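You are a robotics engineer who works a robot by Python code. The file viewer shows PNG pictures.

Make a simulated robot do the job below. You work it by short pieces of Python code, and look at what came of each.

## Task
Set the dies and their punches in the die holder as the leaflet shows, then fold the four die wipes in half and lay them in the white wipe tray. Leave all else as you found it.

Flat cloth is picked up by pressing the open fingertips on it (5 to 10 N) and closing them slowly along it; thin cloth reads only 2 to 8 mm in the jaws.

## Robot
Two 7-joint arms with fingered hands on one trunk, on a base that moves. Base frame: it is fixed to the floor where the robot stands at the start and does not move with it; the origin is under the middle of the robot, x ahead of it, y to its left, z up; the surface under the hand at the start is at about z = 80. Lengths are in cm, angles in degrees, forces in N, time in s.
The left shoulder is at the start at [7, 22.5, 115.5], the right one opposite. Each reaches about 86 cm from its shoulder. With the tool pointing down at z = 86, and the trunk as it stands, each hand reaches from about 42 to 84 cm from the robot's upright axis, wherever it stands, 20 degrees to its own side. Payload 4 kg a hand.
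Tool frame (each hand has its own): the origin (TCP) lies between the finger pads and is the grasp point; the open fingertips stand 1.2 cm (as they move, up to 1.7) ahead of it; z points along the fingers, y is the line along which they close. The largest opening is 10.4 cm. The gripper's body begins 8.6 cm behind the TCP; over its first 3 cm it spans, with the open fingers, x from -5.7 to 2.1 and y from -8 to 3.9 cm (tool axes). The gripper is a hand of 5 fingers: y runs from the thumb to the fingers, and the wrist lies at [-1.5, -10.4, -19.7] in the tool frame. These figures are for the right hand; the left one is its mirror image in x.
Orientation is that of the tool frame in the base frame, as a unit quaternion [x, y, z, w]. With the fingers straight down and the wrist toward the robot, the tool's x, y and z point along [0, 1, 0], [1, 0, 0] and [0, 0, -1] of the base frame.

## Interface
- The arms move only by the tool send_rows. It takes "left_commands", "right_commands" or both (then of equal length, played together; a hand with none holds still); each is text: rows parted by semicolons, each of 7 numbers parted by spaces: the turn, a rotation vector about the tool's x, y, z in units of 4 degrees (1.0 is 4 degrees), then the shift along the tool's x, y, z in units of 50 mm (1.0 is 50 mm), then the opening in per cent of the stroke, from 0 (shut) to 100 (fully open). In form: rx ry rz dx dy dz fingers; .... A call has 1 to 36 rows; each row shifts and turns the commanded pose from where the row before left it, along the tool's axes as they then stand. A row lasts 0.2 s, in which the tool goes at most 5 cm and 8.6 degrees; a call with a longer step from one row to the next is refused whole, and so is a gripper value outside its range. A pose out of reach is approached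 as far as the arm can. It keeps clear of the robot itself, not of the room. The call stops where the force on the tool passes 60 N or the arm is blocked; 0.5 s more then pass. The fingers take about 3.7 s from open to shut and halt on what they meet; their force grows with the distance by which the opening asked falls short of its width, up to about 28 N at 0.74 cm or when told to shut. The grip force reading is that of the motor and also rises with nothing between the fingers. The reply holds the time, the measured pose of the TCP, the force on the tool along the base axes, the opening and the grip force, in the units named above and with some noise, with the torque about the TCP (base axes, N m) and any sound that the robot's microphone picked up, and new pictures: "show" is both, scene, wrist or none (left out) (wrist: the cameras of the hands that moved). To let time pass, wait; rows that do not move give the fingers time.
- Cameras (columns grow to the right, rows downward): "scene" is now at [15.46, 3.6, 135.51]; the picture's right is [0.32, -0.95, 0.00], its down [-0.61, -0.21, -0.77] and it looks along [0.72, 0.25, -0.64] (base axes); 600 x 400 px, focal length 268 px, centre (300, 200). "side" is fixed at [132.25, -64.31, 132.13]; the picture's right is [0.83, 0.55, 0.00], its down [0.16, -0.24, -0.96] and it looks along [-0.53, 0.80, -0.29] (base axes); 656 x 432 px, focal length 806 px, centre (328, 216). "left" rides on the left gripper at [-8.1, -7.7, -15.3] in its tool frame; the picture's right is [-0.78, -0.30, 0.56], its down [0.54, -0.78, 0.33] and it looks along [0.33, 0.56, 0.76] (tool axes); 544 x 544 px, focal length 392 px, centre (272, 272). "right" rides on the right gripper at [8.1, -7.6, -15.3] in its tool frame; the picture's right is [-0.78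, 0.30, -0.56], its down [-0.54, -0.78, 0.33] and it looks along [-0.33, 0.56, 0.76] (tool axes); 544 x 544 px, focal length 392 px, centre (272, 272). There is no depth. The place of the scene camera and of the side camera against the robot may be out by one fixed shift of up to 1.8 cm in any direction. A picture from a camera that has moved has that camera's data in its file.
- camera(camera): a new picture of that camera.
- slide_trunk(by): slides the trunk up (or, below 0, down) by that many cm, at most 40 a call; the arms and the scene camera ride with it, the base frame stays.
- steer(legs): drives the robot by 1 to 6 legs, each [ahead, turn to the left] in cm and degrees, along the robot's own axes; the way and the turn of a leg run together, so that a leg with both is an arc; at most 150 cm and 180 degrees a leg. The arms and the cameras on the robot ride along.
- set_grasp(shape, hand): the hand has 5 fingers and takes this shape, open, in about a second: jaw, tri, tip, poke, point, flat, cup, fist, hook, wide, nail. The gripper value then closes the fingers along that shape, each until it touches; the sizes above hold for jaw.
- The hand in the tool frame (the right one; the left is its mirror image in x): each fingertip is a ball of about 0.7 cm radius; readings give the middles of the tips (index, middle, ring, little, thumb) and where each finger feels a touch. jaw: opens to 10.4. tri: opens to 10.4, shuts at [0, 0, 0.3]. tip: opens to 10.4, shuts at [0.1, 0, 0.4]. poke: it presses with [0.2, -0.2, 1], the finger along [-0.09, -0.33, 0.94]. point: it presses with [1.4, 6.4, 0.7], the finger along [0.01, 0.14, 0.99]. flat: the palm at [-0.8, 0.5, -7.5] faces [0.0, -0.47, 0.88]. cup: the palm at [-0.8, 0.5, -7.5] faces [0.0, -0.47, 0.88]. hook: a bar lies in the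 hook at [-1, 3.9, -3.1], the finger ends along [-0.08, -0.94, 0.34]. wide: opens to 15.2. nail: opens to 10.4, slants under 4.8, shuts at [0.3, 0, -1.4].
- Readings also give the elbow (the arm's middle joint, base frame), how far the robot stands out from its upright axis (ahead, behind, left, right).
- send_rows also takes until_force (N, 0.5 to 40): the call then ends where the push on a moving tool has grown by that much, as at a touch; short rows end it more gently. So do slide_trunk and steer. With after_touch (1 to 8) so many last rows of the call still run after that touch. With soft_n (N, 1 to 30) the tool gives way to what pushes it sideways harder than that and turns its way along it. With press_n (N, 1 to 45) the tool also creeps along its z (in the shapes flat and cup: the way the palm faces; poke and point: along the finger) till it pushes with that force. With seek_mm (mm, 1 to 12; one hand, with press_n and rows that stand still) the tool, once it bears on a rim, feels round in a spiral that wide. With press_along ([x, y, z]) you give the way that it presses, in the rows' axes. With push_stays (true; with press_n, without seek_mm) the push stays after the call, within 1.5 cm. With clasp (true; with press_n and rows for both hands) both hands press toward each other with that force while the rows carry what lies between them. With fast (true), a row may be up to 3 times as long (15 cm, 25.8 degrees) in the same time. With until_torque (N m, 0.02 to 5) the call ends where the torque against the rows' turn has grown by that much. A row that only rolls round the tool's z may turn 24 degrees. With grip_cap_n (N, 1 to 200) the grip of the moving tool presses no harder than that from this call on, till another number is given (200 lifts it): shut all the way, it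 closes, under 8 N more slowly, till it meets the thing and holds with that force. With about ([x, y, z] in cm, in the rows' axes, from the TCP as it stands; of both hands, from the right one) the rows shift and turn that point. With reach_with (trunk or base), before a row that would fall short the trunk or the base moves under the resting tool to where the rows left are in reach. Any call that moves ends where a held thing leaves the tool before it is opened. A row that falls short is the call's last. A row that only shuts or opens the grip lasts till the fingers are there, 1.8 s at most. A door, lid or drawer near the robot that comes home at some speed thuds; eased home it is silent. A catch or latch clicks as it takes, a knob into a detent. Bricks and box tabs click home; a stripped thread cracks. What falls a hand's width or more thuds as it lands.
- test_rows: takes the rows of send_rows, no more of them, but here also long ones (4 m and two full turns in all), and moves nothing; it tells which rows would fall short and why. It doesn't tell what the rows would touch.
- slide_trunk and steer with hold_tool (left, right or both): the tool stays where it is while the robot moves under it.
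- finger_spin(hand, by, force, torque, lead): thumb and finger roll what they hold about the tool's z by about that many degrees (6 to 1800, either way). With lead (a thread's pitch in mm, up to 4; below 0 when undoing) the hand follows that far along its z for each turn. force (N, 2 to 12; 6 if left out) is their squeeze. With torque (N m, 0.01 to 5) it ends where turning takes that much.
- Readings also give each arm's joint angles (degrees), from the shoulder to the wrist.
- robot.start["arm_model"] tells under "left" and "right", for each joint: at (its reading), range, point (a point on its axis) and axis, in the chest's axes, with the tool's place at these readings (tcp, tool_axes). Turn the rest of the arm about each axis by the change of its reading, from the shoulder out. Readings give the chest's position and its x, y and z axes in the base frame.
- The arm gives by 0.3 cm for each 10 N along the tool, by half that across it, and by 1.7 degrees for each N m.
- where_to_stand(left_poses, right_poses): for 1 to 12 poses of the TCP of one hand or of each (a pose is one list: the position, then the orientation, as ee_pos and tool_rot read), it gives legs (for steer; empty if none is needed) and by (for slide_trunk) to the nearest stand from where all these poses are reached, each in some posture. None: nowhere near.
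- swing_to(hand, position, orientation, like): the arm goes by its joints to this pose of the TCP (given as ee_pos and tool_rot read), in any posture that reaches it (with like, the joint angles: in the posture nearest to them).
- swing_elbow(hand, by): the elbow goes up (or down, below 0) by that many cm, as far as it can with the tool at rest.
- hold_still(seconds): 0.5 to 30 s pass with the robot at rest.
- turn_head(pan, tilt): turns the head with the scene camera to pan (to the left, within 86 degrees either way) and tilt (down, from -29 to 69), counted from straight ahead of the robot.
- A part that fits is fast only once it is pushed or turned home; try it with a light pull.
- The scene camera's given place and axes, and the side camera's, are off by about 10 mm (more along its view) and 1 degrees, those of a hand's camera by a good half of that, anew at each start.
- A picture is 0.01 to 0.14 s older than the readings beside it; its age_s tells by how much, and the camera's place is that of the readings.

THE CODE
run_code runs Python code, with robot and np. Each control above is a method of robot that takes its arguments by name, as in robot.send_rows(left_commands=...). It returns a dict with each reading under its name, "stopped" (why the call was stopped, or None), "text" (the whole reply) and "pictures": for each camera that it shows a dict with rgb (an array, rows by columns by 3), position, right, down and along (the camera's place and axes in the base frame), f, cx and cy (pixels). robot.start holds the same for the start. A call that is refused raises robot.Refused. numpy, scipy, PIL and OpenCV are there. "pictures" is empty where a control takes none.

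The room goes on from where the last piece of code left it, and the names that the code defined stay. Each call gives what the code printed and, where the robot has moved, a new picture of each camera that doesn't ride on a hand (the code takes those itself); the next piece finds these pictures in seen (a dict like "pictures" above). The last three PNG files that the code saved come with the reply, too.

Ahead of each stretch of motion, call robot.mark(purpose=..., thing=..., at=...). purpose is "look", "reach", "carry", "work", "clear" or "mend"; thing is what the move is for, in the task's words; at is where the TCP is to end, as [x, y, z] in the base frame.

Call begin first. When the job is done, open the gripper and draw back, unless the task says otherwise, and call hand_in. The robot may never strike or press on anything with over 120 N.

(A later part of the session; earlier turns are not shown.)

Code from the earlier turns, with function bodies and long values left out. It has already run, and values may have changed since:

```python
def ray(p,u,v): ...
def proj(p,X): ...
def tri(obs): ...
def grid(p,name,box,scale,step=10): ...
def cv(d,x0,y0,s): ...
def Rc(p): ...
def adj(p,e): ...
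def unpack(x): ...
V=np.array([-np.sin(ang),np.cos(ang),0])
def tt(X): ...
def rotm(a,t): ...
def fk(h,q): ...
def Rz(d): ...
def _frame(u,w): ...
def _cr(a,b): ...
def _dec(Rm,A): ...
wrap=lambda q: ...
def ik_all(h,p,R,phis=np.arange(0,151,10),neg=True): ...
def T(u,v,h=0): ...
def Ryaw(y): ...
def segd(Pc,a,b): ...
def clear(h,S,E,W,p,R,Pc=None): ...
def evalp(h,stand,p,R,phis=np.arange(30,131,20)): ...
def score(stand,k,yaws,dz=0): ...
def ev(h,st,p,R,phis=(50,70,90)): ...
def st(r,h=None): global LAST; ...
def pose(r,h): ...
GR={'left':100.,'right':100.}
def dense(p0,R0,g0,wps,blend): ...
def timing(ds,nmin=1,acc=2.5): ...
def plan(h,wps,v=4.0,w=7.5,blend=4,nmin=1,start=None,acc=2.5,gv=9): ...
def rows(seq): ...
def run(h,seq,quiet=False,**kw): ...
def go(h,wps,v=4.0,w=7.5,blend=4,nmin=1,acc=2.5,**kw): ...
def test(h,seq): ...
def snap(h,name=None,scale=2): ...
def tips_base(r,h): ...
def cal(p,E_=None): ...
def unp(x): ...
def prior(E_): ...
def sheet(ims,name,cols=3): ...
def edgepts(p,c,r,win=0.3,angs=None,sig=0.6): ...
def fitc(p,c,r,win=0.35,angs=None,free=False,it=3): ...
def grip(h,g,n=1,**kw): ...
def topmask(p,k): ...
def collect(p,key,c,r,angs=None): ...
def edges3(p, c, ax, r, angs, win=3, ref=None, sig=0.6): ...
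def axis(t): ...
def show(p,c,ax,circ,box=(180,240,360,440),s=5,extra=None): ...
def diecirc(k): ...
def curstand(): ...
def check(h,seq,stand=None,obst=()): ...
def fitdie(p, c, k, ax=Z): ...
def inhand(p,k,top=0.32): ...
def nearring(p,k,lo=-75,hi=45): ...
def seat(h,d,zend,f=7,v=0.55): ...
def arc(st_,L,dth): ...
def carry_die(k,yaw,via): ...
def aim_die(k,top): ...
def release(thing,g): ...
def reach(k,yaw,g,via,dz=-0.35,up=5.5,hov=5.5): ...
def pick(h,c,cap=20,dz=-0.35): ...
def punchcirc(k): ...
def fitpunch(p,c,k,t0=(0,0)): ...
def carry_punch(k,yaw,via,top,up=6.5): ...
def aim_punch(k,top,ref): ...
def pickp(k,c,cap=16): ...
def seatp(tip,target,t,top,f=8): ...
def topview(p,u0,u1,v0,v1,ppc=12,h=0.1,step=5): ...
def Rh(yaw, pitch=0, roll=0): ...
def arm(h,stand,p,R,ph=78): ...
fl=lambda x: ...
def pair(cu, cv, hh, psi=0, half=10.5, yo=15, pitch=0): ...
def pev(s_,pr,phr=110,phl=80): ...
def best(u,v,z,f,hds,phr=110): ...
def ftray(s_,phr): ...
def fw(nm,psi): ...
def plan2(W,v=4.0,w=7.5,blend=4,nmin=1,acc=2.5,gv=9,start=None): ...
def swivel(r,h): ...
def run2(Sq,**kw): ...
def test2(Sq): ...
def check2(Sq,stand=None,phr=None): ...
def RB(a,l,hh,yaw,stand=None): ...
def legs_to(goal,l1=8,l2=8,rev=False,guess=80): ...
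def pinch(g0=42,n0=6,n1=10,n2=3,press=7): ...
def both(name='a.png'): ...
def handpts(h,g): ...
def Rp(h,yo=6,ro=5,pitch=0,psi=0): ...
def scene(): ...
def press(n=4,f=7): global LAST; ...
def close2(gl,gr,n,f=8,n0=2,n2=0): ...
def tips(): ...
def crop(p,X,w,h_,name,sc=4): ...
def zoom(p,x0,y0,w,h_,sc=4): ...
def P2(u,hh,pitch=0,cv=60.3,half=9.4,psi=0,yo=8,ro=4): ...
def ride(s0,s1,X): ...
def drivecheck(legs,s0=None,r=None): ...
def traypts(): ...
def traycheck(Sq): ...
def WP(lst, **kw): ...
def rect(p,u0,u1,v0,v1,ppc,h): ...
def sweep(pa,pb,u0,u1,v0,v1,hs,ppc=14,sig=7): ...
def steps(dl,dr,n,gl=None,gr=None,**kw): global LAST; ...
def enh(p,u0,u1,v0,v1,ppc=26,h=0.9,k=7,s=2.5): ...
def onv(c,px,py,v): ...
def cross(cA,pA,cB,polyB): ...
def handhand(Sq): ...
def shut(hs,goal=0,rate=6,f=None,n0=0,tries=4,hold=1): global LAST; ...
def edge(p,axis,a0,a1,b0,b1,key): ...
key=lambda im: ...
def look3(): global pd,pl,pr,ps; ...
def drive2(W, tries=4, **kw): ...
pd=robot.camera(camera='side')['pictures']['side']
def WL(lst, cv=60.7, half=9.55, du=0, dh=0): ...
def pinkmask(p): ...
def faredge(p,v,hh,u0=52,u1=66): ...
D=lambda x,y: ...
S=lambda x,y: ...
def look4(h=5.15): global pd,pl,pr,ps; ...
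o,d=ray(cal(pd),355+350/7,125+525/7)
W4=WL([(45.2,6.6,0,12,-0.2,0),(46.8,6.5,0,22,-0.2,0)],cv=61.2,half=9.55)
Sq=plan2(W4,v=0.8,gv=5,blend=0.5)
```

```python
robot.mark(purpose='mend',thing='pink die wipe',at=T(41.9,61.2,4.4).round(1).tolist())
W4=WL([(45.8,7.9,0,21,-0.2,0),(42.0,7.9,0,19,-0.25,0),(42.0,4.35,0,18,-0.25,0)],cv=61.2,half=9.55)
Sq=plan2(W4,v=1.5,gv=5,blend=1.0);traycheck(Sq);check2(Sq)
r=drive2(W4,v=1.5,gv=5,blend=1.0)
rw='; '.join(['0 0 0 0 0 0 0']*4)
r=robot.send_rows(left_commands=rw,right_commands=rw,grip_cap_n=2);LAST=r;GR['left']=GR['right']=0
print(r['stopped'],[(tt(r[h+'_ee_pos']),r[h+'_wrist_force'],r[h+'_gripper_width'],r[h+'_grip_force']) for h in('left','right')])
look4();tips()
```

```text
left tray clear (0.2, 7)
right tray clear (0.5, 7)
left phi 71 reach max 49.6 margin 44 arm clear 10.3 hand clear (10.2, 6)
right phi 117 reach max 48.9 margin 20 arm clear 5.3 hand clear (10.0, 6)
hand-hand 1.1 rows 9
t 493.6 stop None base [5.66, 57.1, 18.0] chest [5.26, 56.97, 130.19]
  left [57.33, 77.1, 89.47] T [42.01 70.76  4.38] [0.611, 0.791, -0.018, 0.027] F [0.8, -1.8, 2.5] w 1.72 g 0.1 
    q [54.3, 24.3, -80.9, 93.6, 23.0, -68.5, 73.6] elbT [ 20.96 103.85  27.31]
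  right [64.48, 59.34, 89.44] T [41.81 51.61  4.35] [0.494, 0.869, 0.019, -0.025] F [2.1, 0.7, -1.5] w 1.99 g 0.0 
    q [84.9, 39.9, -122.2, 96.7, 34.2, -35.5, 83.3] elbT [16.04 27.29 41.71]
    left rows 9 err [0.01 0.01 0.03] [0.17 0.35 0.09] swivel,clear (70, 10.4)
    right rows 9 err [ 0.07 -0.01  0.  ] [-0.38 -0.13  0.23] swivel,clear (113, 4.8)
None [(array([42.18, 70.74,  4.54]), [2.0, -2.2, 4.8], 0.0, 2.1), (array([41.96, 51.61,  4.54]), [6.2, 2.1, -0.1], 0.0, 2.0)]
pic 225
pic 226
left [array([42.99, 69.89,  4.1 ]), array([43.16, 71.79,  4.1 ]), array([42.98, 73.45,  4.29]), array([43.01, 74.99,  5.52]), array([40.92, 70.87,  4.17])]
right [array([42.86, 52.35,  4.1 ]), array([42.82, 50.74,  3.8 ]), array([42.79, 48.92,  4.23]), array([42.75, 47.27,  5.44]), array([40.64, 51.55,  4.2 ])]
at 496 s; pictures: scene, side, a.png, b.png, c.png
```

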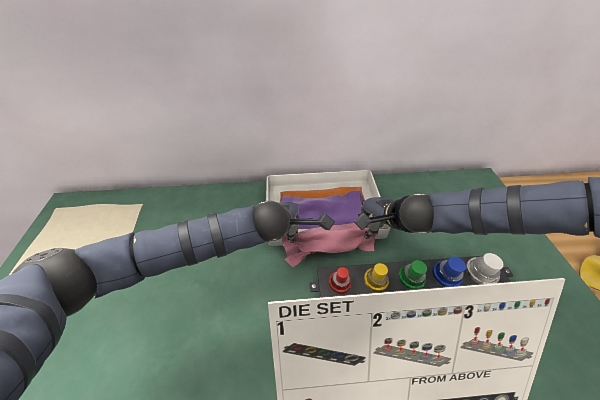

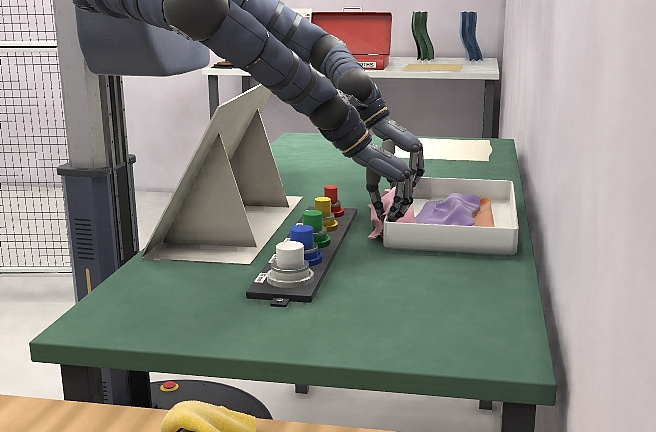

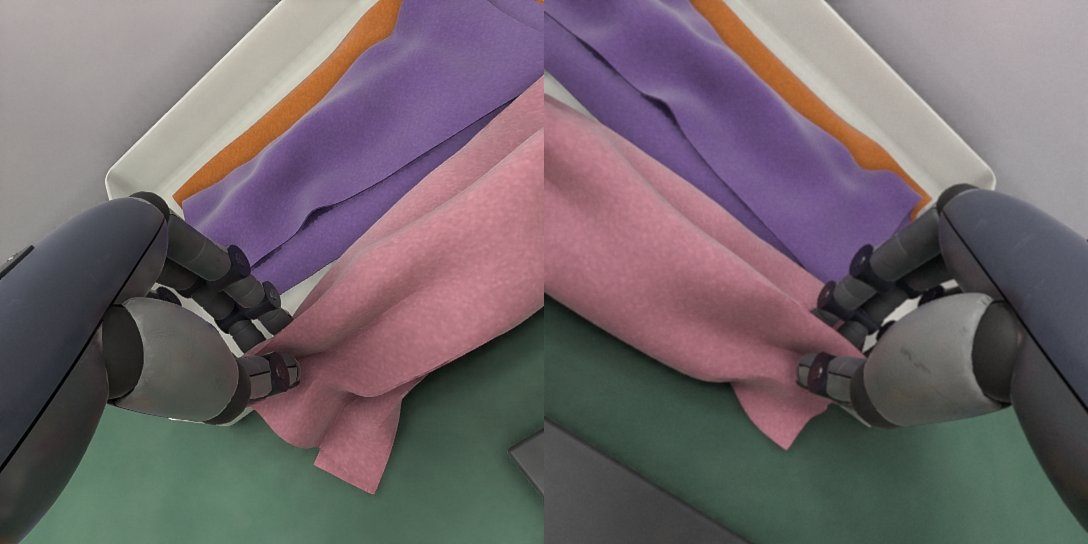

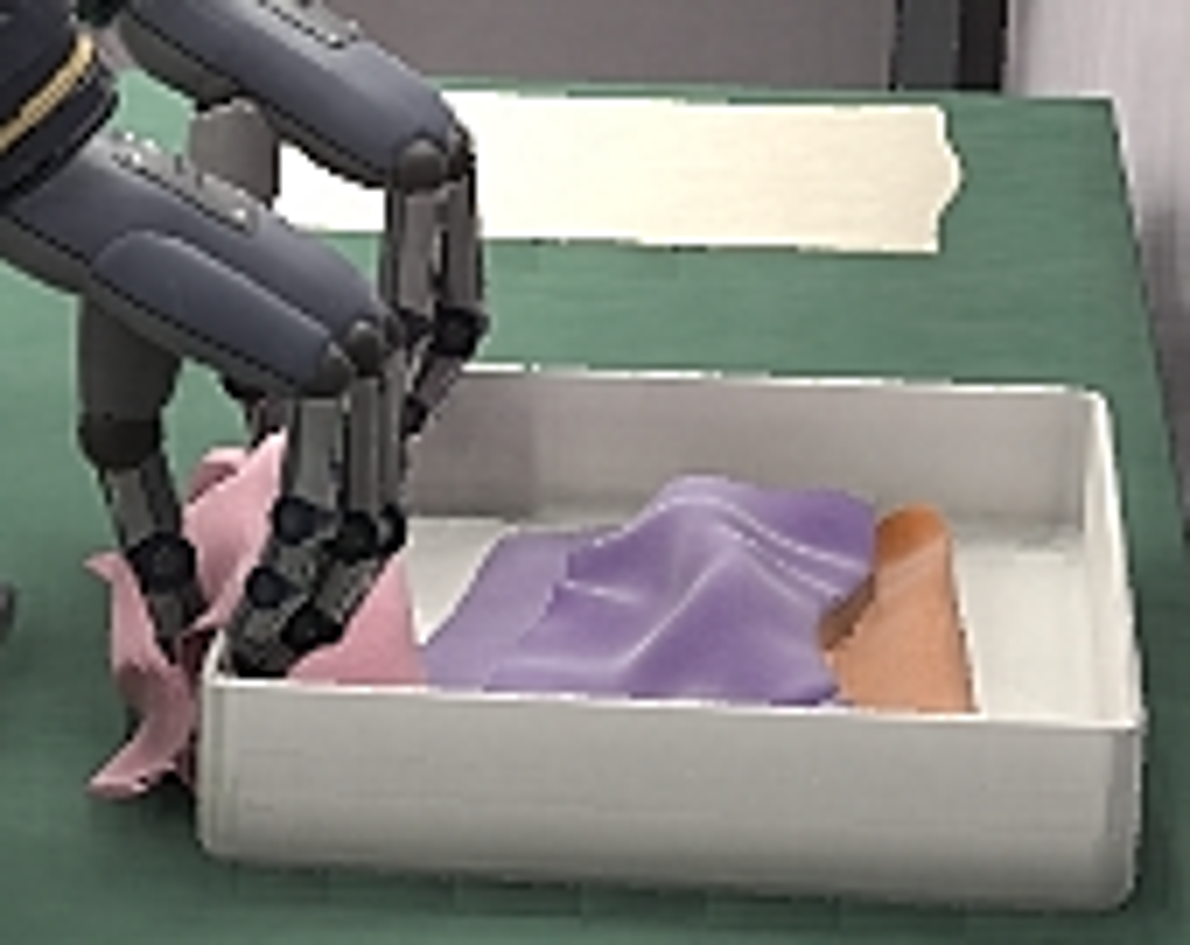

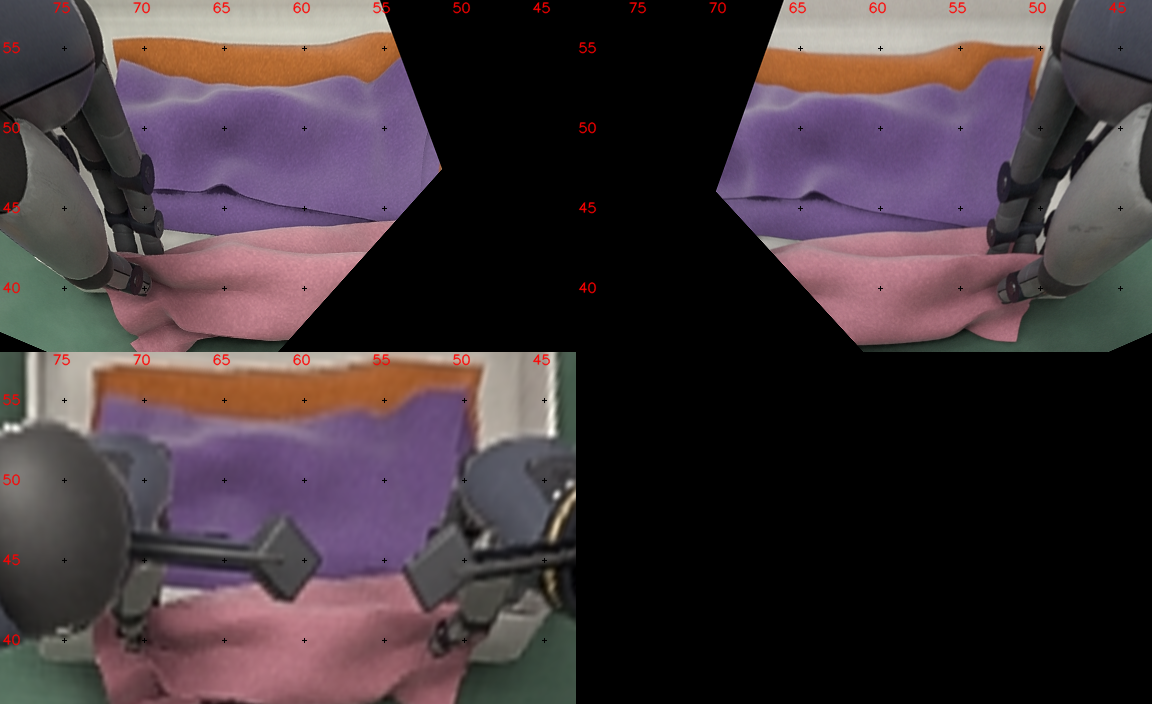

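```python
rw='; '.join(['0 0 0 0 0 0 12']*3)
r=robot.send_rows(left_commands=rw,right_commands=rw);LAST=r;GR['left']=GR['right']=12
print(r['stopped'],[(tt(r[h+'_ee_pos']),r[h+'_wrist_force'],r[h+'_gripper_width'],r[h+'_grip_force']) for h in('left','right')]);tips()
```

```text
None [(array([42.05, 70.67,  4.34]), [1.4, -2.5, 0.9], 1.32, 0.1), (array([42.05, 51.61,  4.59]), [1.4, -0.2, -2.5], 1.39, 0.0)]
left [array([43.27, 69.82,  3.92]), array([43.5 , 71.59,  3.9 ]), array([43.81, 73.1 ,  4.19]), array([44.21, 74.78,  5.26]), array([40.7 , 70.81,  4.  ])]
right [array([43.26, 52.39,  4.27]), array([43.59, 50.79,  4.13]), array([43.86, 49.09,  4.46]), array([44.27, 47.55,  5.52]), array([40.62, 51.41,  4.34])]
at 498 s; pictures: scene, side
```

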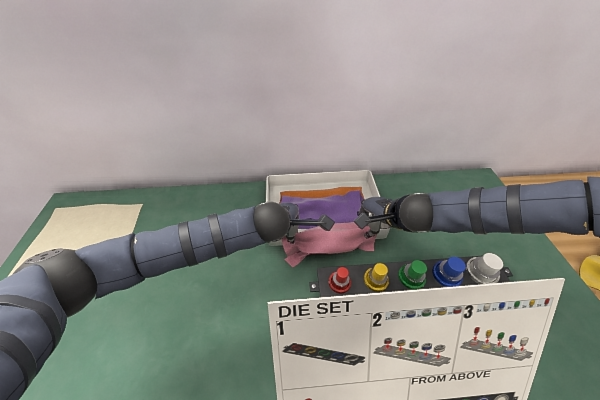

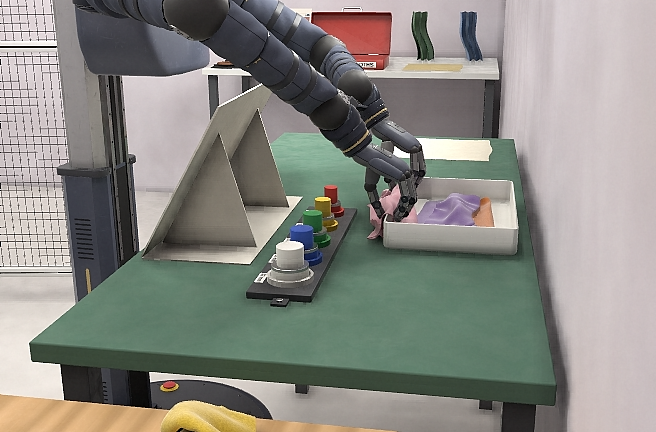

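```python
robot.mark(purpose='mend',thing='pink die wipe',at=T(42,61.2,6.8).round(1).tolist())
rw='; '.join(['0 0 0 0 0 0 6.5']*2)
r=robot.send_rows(left_commands=rw,right_commands=rw);LAST=r;GR['left']=GR['right']=6.5
print(r['stopped'],[(tt(r[h+'_ee_pos']),r[h+'_wrist_force'],r[h+'_gripper_width'],r[h+'_grip_force']) for h in('left','right')]);tips()
r=steps((0,0,0.9),(-0.15,0,0.7),3)
look4();tips()
```

```text
None [(array([42.02, 70.73,  4.4 ]), [1.4, -3.0, 0.9], 0.82, 1.8), (array([42.04, 51.64,  4.6 ]), [0.6, -1.1, -2.2], 0.84, 2.4)]
left [array([43.04, 70.03,  4.02]), array([43.19, 71.64,  3.88]), array([43.13, 73.37,  4.23]), array([43.41, 74.89,  5.32]), array([40.83, 70.84,  4.11])]
right [array([42.91, 52.39,  4.28]), array([43.13, 50.7 ,  4.32]), array([42.88, 48.95,  4.49]), array([43.28, 47.47,  5.51]), array([40.87, 51.45,  4.3 ])]
t 500.6 None [(array([42.04, 70.83,  5.22]), [-1.1, -1.9, -1.4], 0.5, 0.8), (array([41.77, 51.63,  5.01]), [3.5, 0.7, -3.9], 0.82, 1.6)]
pic 227
pic 228
left [array([42.91, 70.07,  4.8 ]), array([43.01, 71.83,  4.78]), array([42.9 , 73.59,  4.97]), array([43.2 , 74.97,  6.2 ]), array([40.85, 70.94,  4.93])]
right [array([42.83, 52.45,  4.68]), array([42.87, 50.69,  4.73]), array([42.88, 48.9 ,  4.71]), array([43.  , 47.46,  5.92]), array([40.7 , 51.47,  4.71])]
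at 501 s; pictures: scene, side, a.png, b.png, c.png
```

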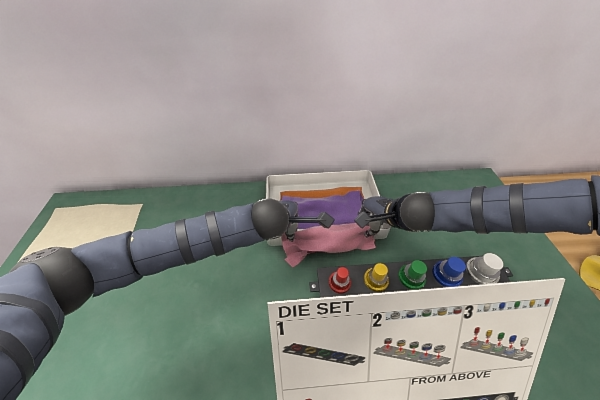

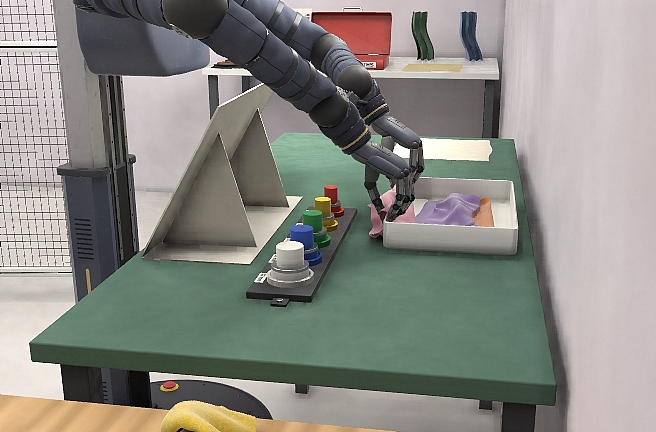

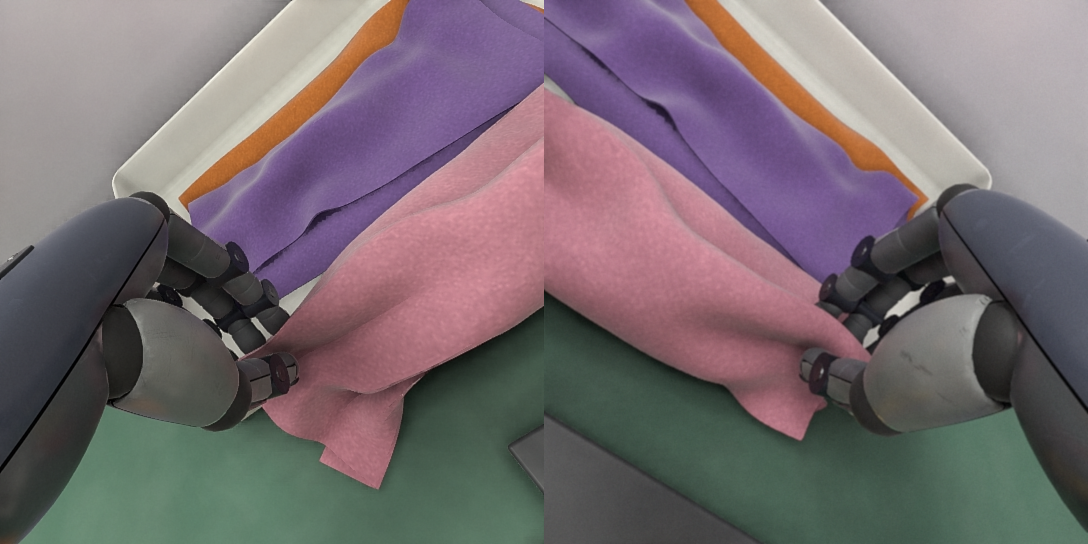

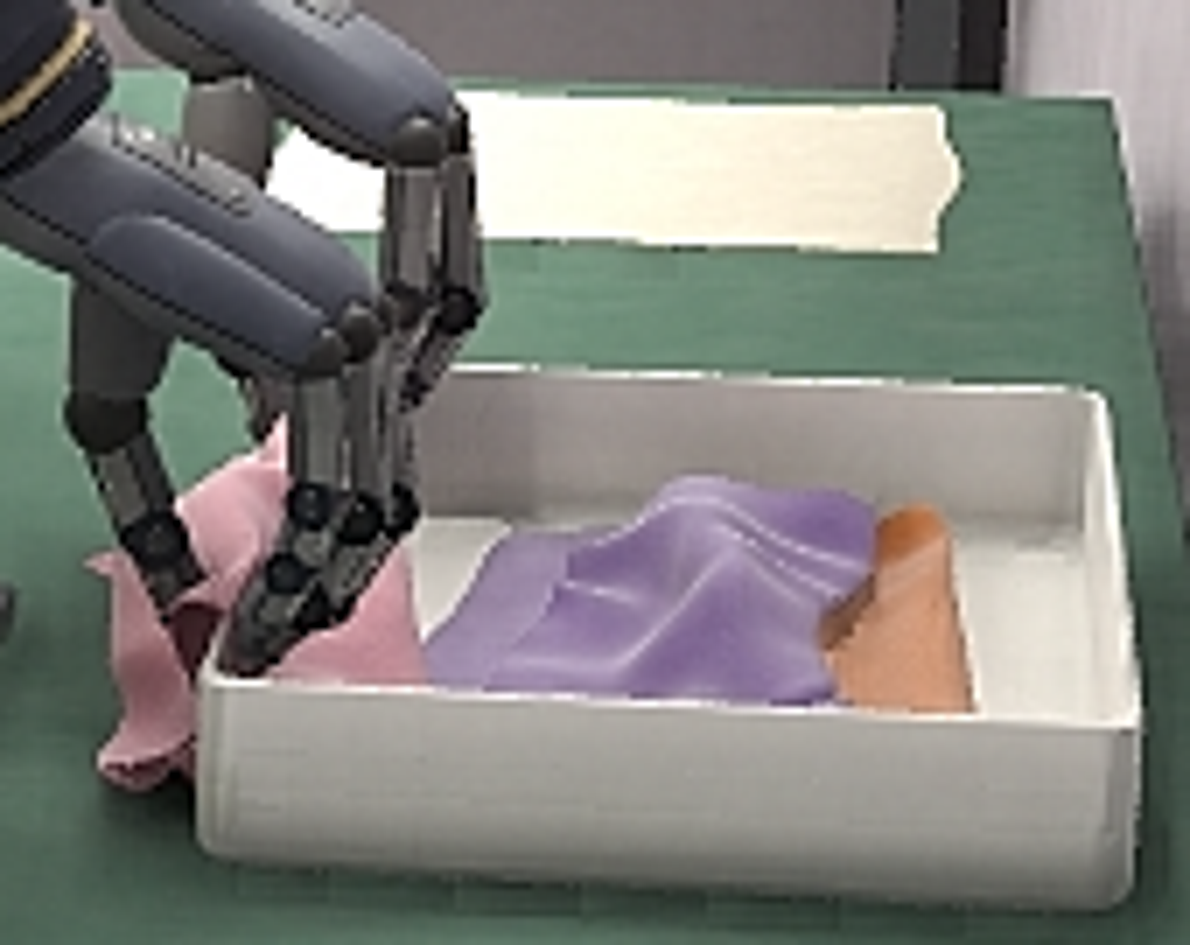

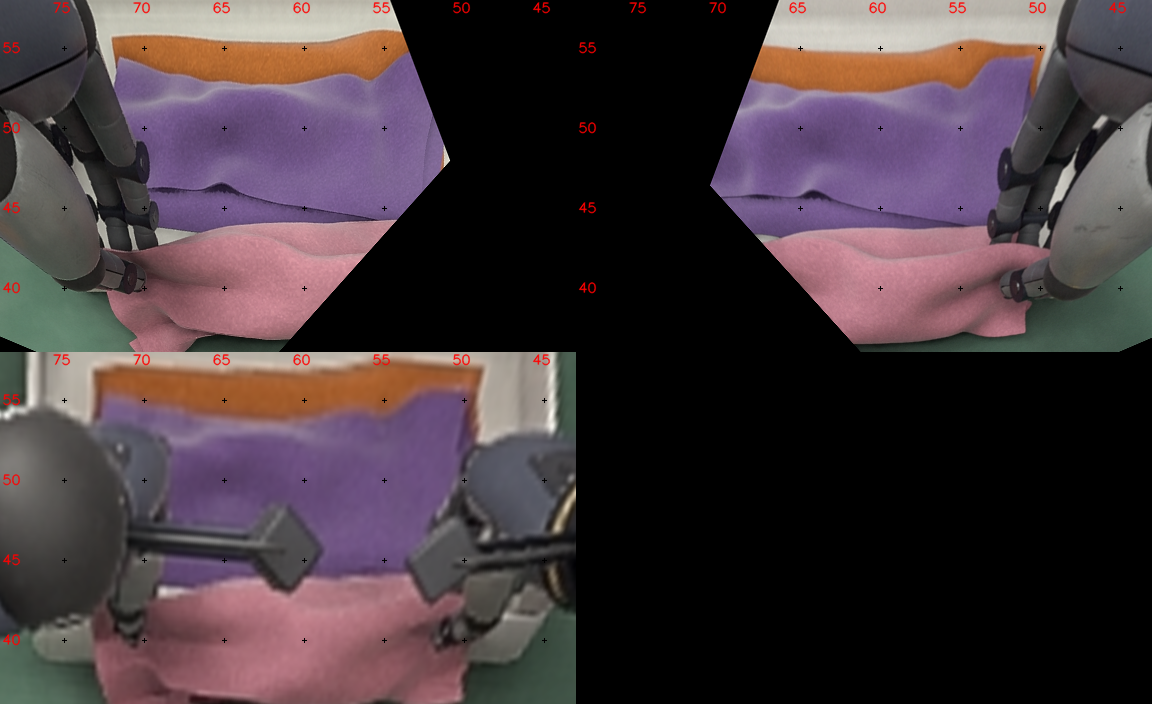

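```python
r=steps((0,0,0.7),(0,0,0.9),3)
r=steps((0,0,0.7),(0,0,0.7),4,gl=0,gr=0,grip_cap_n=6)
r=steps((0,0,0.4),(0,0,0.4),2,grip_cap_n=200)
look4();tips()
```

```text
t 501.7 None [(array([42.1 , 70.82,  5.95]), [0.5, -1.0, -0.8], 0.5, 0.2), (array([41.64, 51.6 ,  5.94]), [0.5, -0.1, -2.8], 0.82, 1.8)]
t 503.0 None [(array([42.11, 70.83,  6.57]), [0.6, -1.3, -0.1], 0.0, 6.3), (array([41.67, 51.61,  6.56]), [0.7, -0.2, -3.2], 0.53, 5.9)]
t 503.9 None [(array([42.11, 70.77,  7.  ]), [0.8, -2.1, 0.1], 0.0, 28.1), (array([41.64, 51.64,  7.07]), [0.3, -0.4, -3.4], 0.11, 27.6)]
pic 229
pic 230
left [array([42.35, 70.01,  6.55]), array([42.63, 71.33,  6.44]), array([42.47, 73.57,  6.9 ]), array([42.92, 74.98,  7.89]), array([41.44, 70.89,  6.54])]
right [array([42.33, 52.37,  6.67]), array([42.49, 50.63,  6.72]), array([42.24, 48.89,  6.75]), array([42.63, 47.47,  7.94]), array([41.29, 51.57,  7.04])]
at 504 s; pictures: scene, side, a.png, b.png, c.png
```

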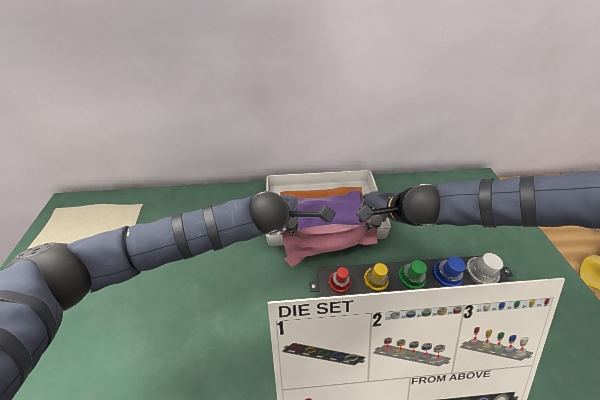

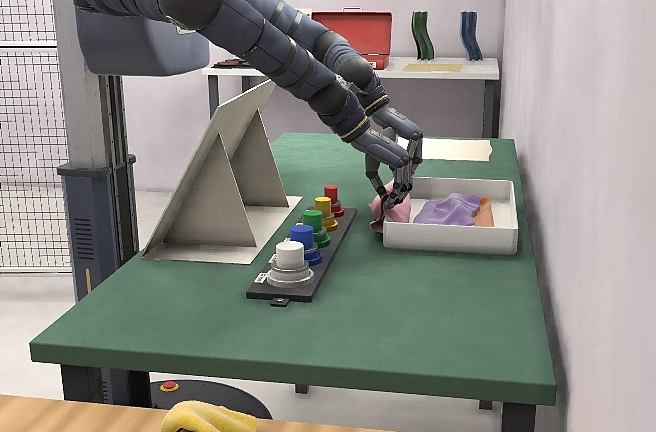

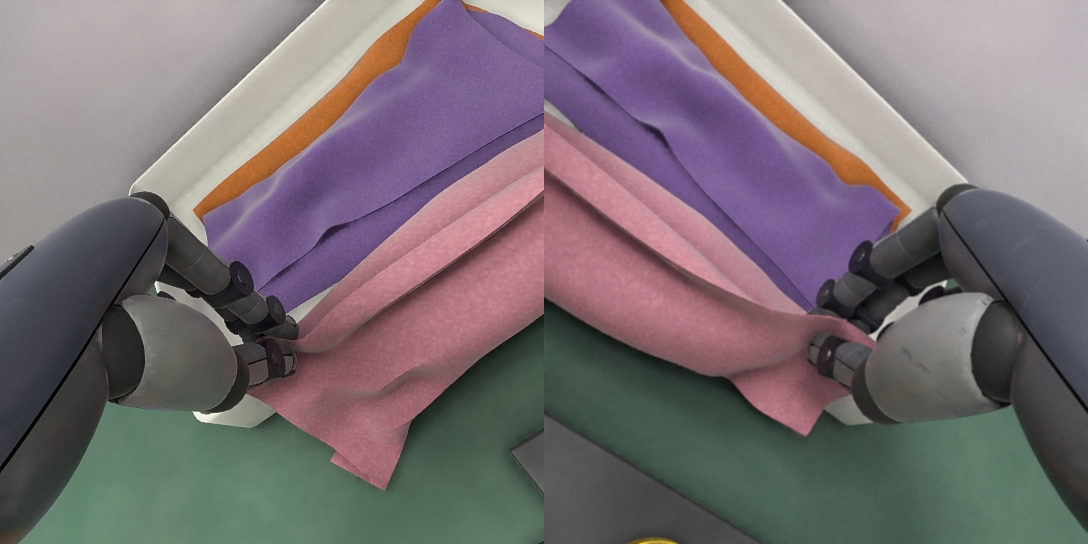

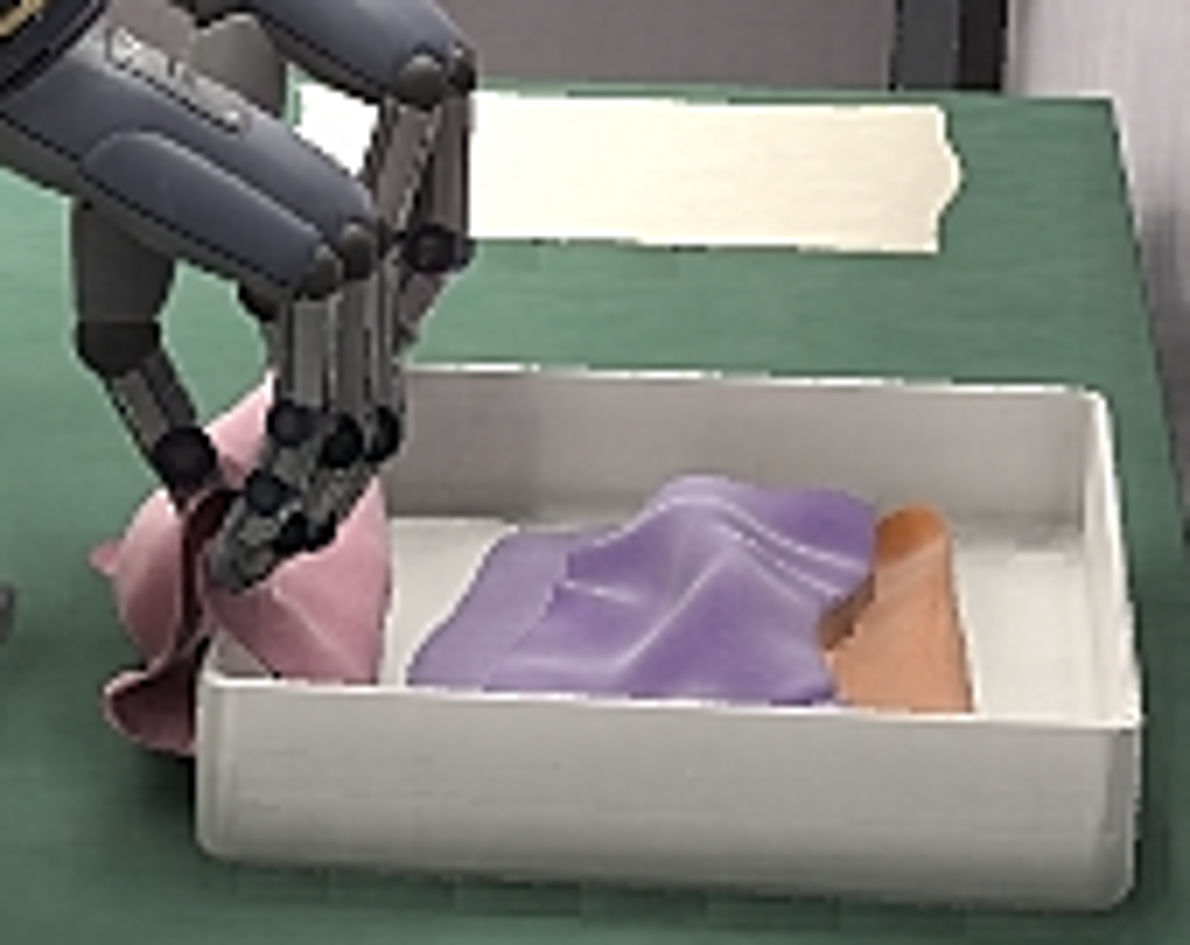

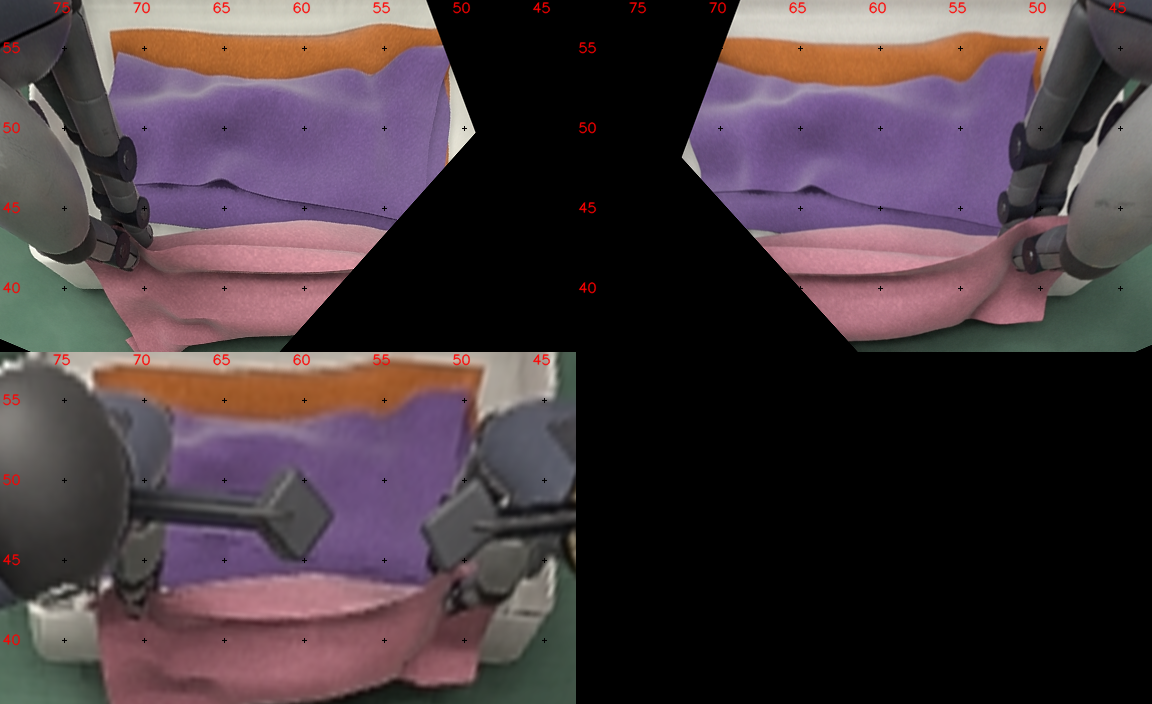

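```python
robot.mark(purpose='carry',thing='pink die wipe',at=T(48,61.2,19).round(1).tolist())
W4=WL([(42.1,12,0,0,-0.3,0)],cv=61.2,half=9.55)
r=drive2(W4,v=1.5)
look4();tips()
```

```text
t 505.9 stop None base [5.66, 57.1, 18.0] chest [5.24, 56.96, 130.16]
  left [57.32, 77.15, 97.13] T [42.02 70.81 12.04] [0.611, 0.791, -0.02, 0.03] F [0.4, -1.8, 0.2] w 0.0 g 27.8 
    q [60.3, 26.1, -77.2, 101.2, 30.2, -76.7, 71.9] elbT [ 22.51 104.72  30.31]
  right [64.43, 59.34, 97.05] T [41.76 51.63 11.96] [0.496, 0.868, 0.023, -0.03] F [1.1, 0.1, -2.0] w 0.02 g 28.4 
    q [96.1, 43.1, -123.3, 104.2, 45.7, -38.7, 77.5] elbT [14.93 25.91 46.71]
    left rows 6 err [-0.09  0.02  0.04] [-0.22  0.22  0.09] swivel,clear (70, 11.3)
    right rows 6 err [-0.03 -0.03 -0.04] [ 0.3   0.15 -0.02] swivel,clear (113, 9.3)
pic 231
pic 232
left [array([42.26, 70.04, 11.59]), array([42.54, 71.36, 11.48]), array([42.38, 73.61, 11.91]), array([42.82, 75.03, 12.89]), array([41.34, 70.93, 11.58])]
right [array([42.34, 52.61, 11.64]), array([42.59, 50.67, 11.43]), array([42.31, 48.89, 11.63]), array([42.7 , 47.27, 12.87]), array([41.42, 51.57, 11.93])]
at 506 s; pictures: scene, side, a.png, b.png, c.png
```

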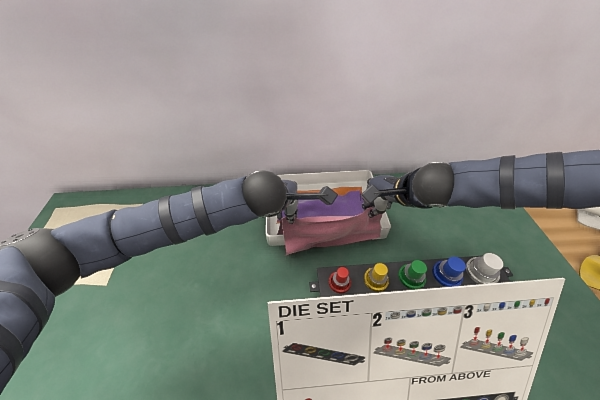

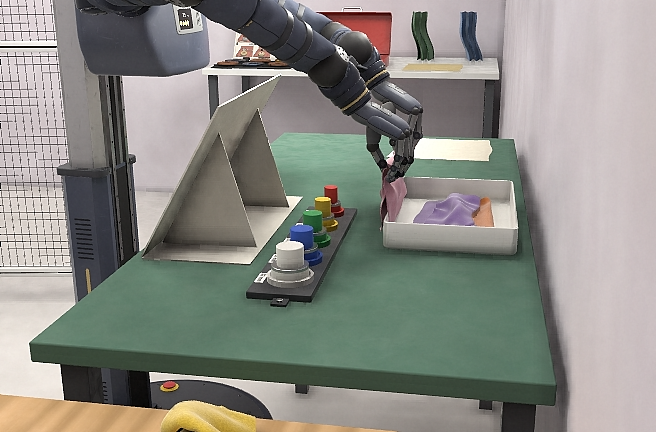

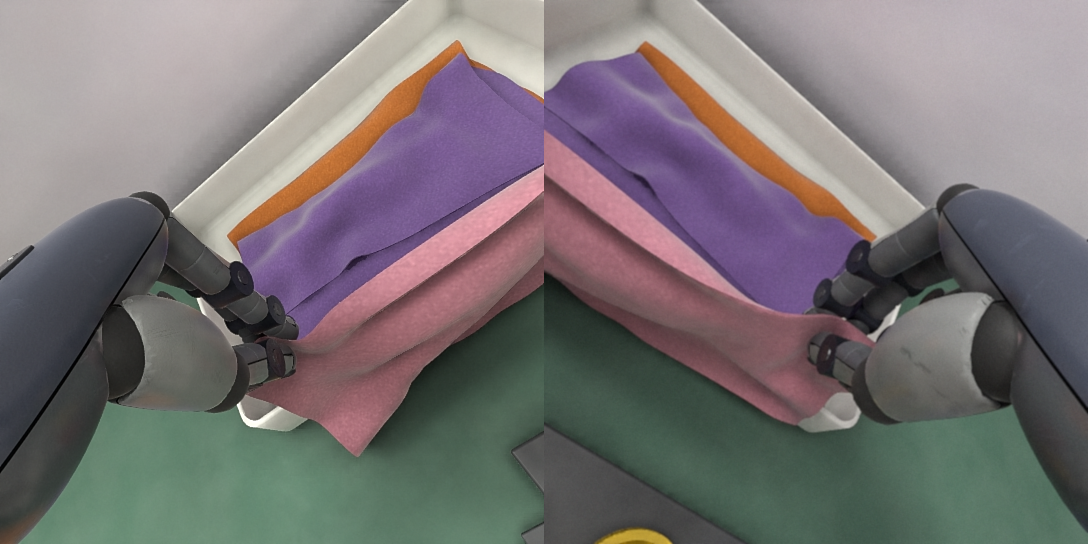

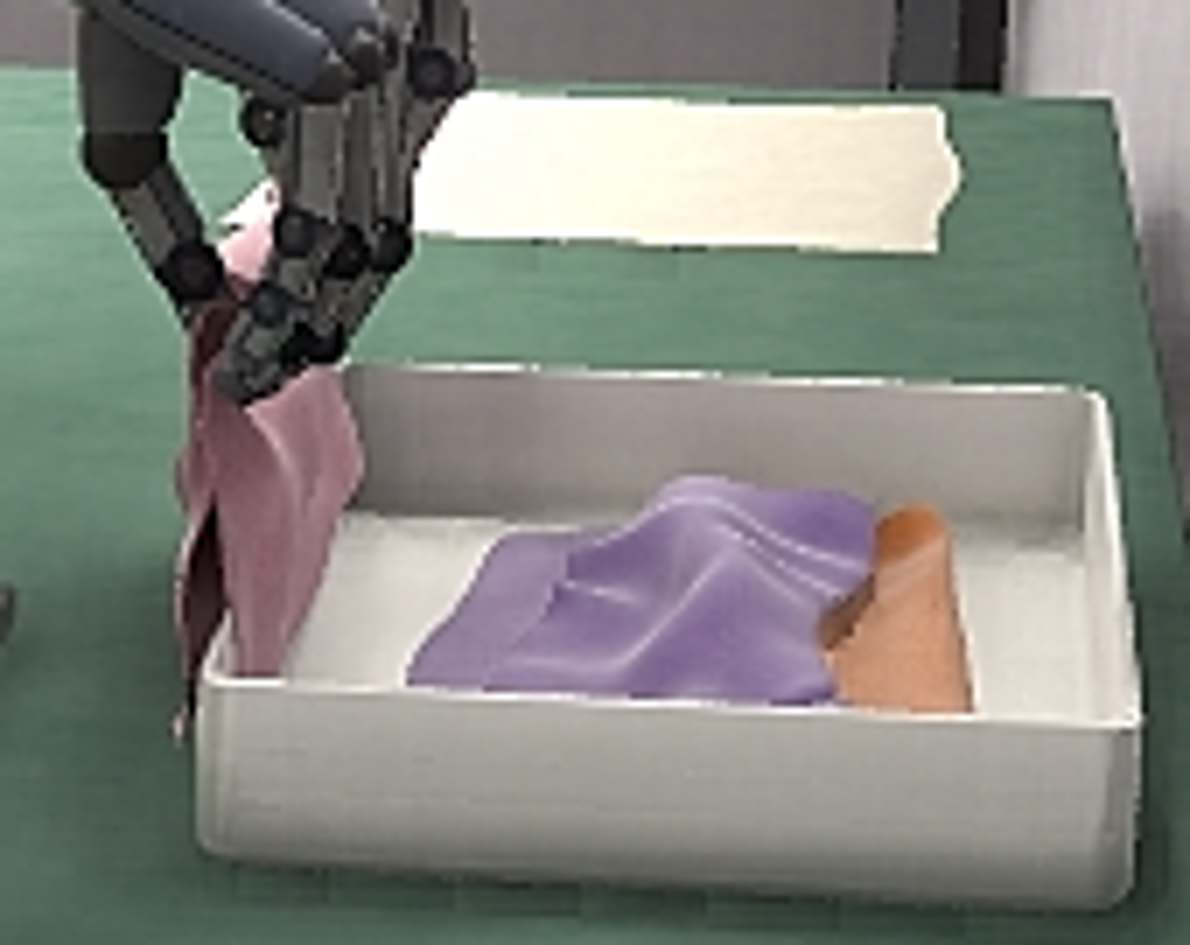

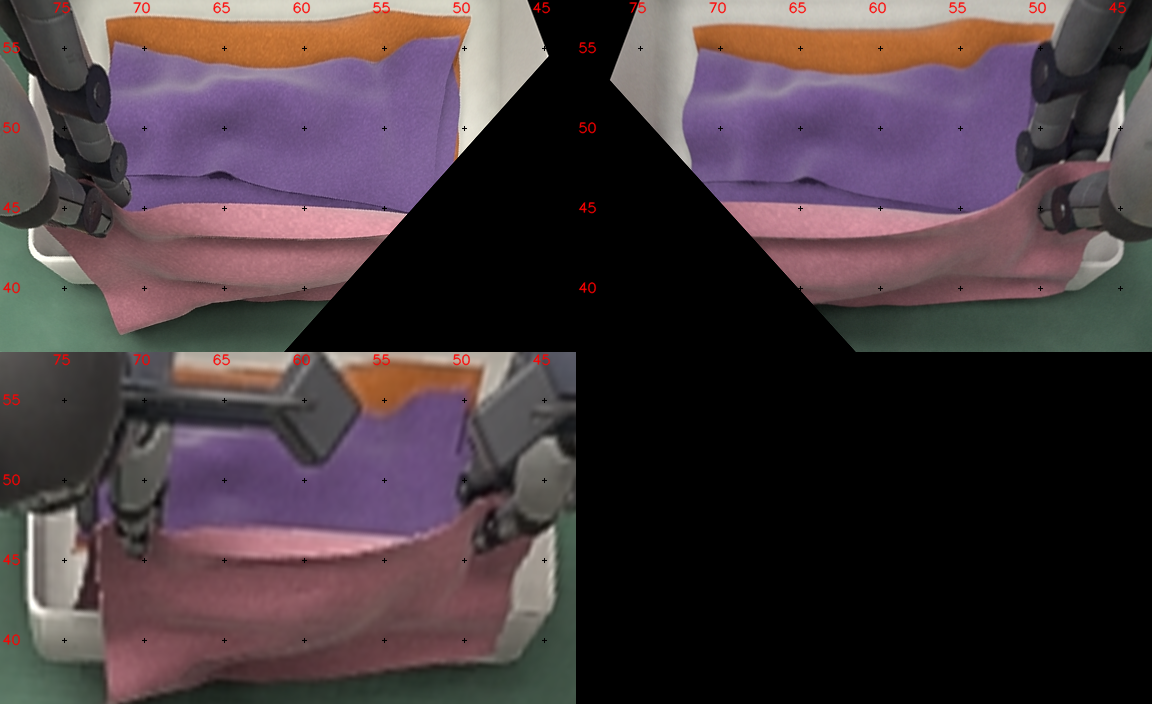

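```python
W4=WL([(42.3,19.3,0,0,-0.2,0),(48,19.5,2,0,0,0)],cv=61.0,half=10.0)
Sq=plan2(W4,v=2.0,blend=1.5);check2(Sq)
r=drive2(W4,v=2.0,blend=1.5)
pl,pr=both();ps=scene();pd=robot.camera(camera='side')['pictures']['side'];pd['cam']='side'
sheet([zoom(pd,380,110,150,125,8)],'b.png',1)
sheet([zoom(ps,265,160,135,80,10)],'c.png',1)
```

```text
left phi 70 reach max 46.7 margin 32 arm clear 11.3 hand clear (11.1, 0)
right phi 113 reach max 46.3 margin 23 arm clear 9.3 hand clear (10.7, 0)
hand-hand 1.3 rows 9
t 508.6 stop None base [5.66, 57.1, 18.0] chest [5.27, 56.96, 130.29]
  left [62.78, 79.47, 104.69] T [47.95 70.86 19.6 ] [0.615, 0.787, -0.004, 0.041] F [1.3, -5.1, 0.5] w 0.0 g 28.1 
    q [68.3, 24.0, -72.3, 93.8, 37.6, -76.8, 63.5] elbT [ 24.61 103.53  34.31]
  right [70.39, 61.26, 104.69] T [48.   51.12 19.6 ] [0.494, 0.869, 0.035, -0.018] F [-0.8, 2.3, -2.7] w 0.0 g 28.0 
    q [104.3, 39.3, -122.2, 94.7, 65.1, -37.1, 61.6] elbT [15.88 27.68 50.71]
    left rows 9 err [ 0.01 -0.15  0.1 ] [-0.3  -0.07 -0.48] swivel,clear (70, 17.8)
    right rows 9 err [-0.04  0.11  0.1 ] [0.04 0.11 0.17] swivel,clear (114, 15.9)
pic 233
pic 234
at 509 s; pictures: scene, side, a.png, b.png, c.png
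```

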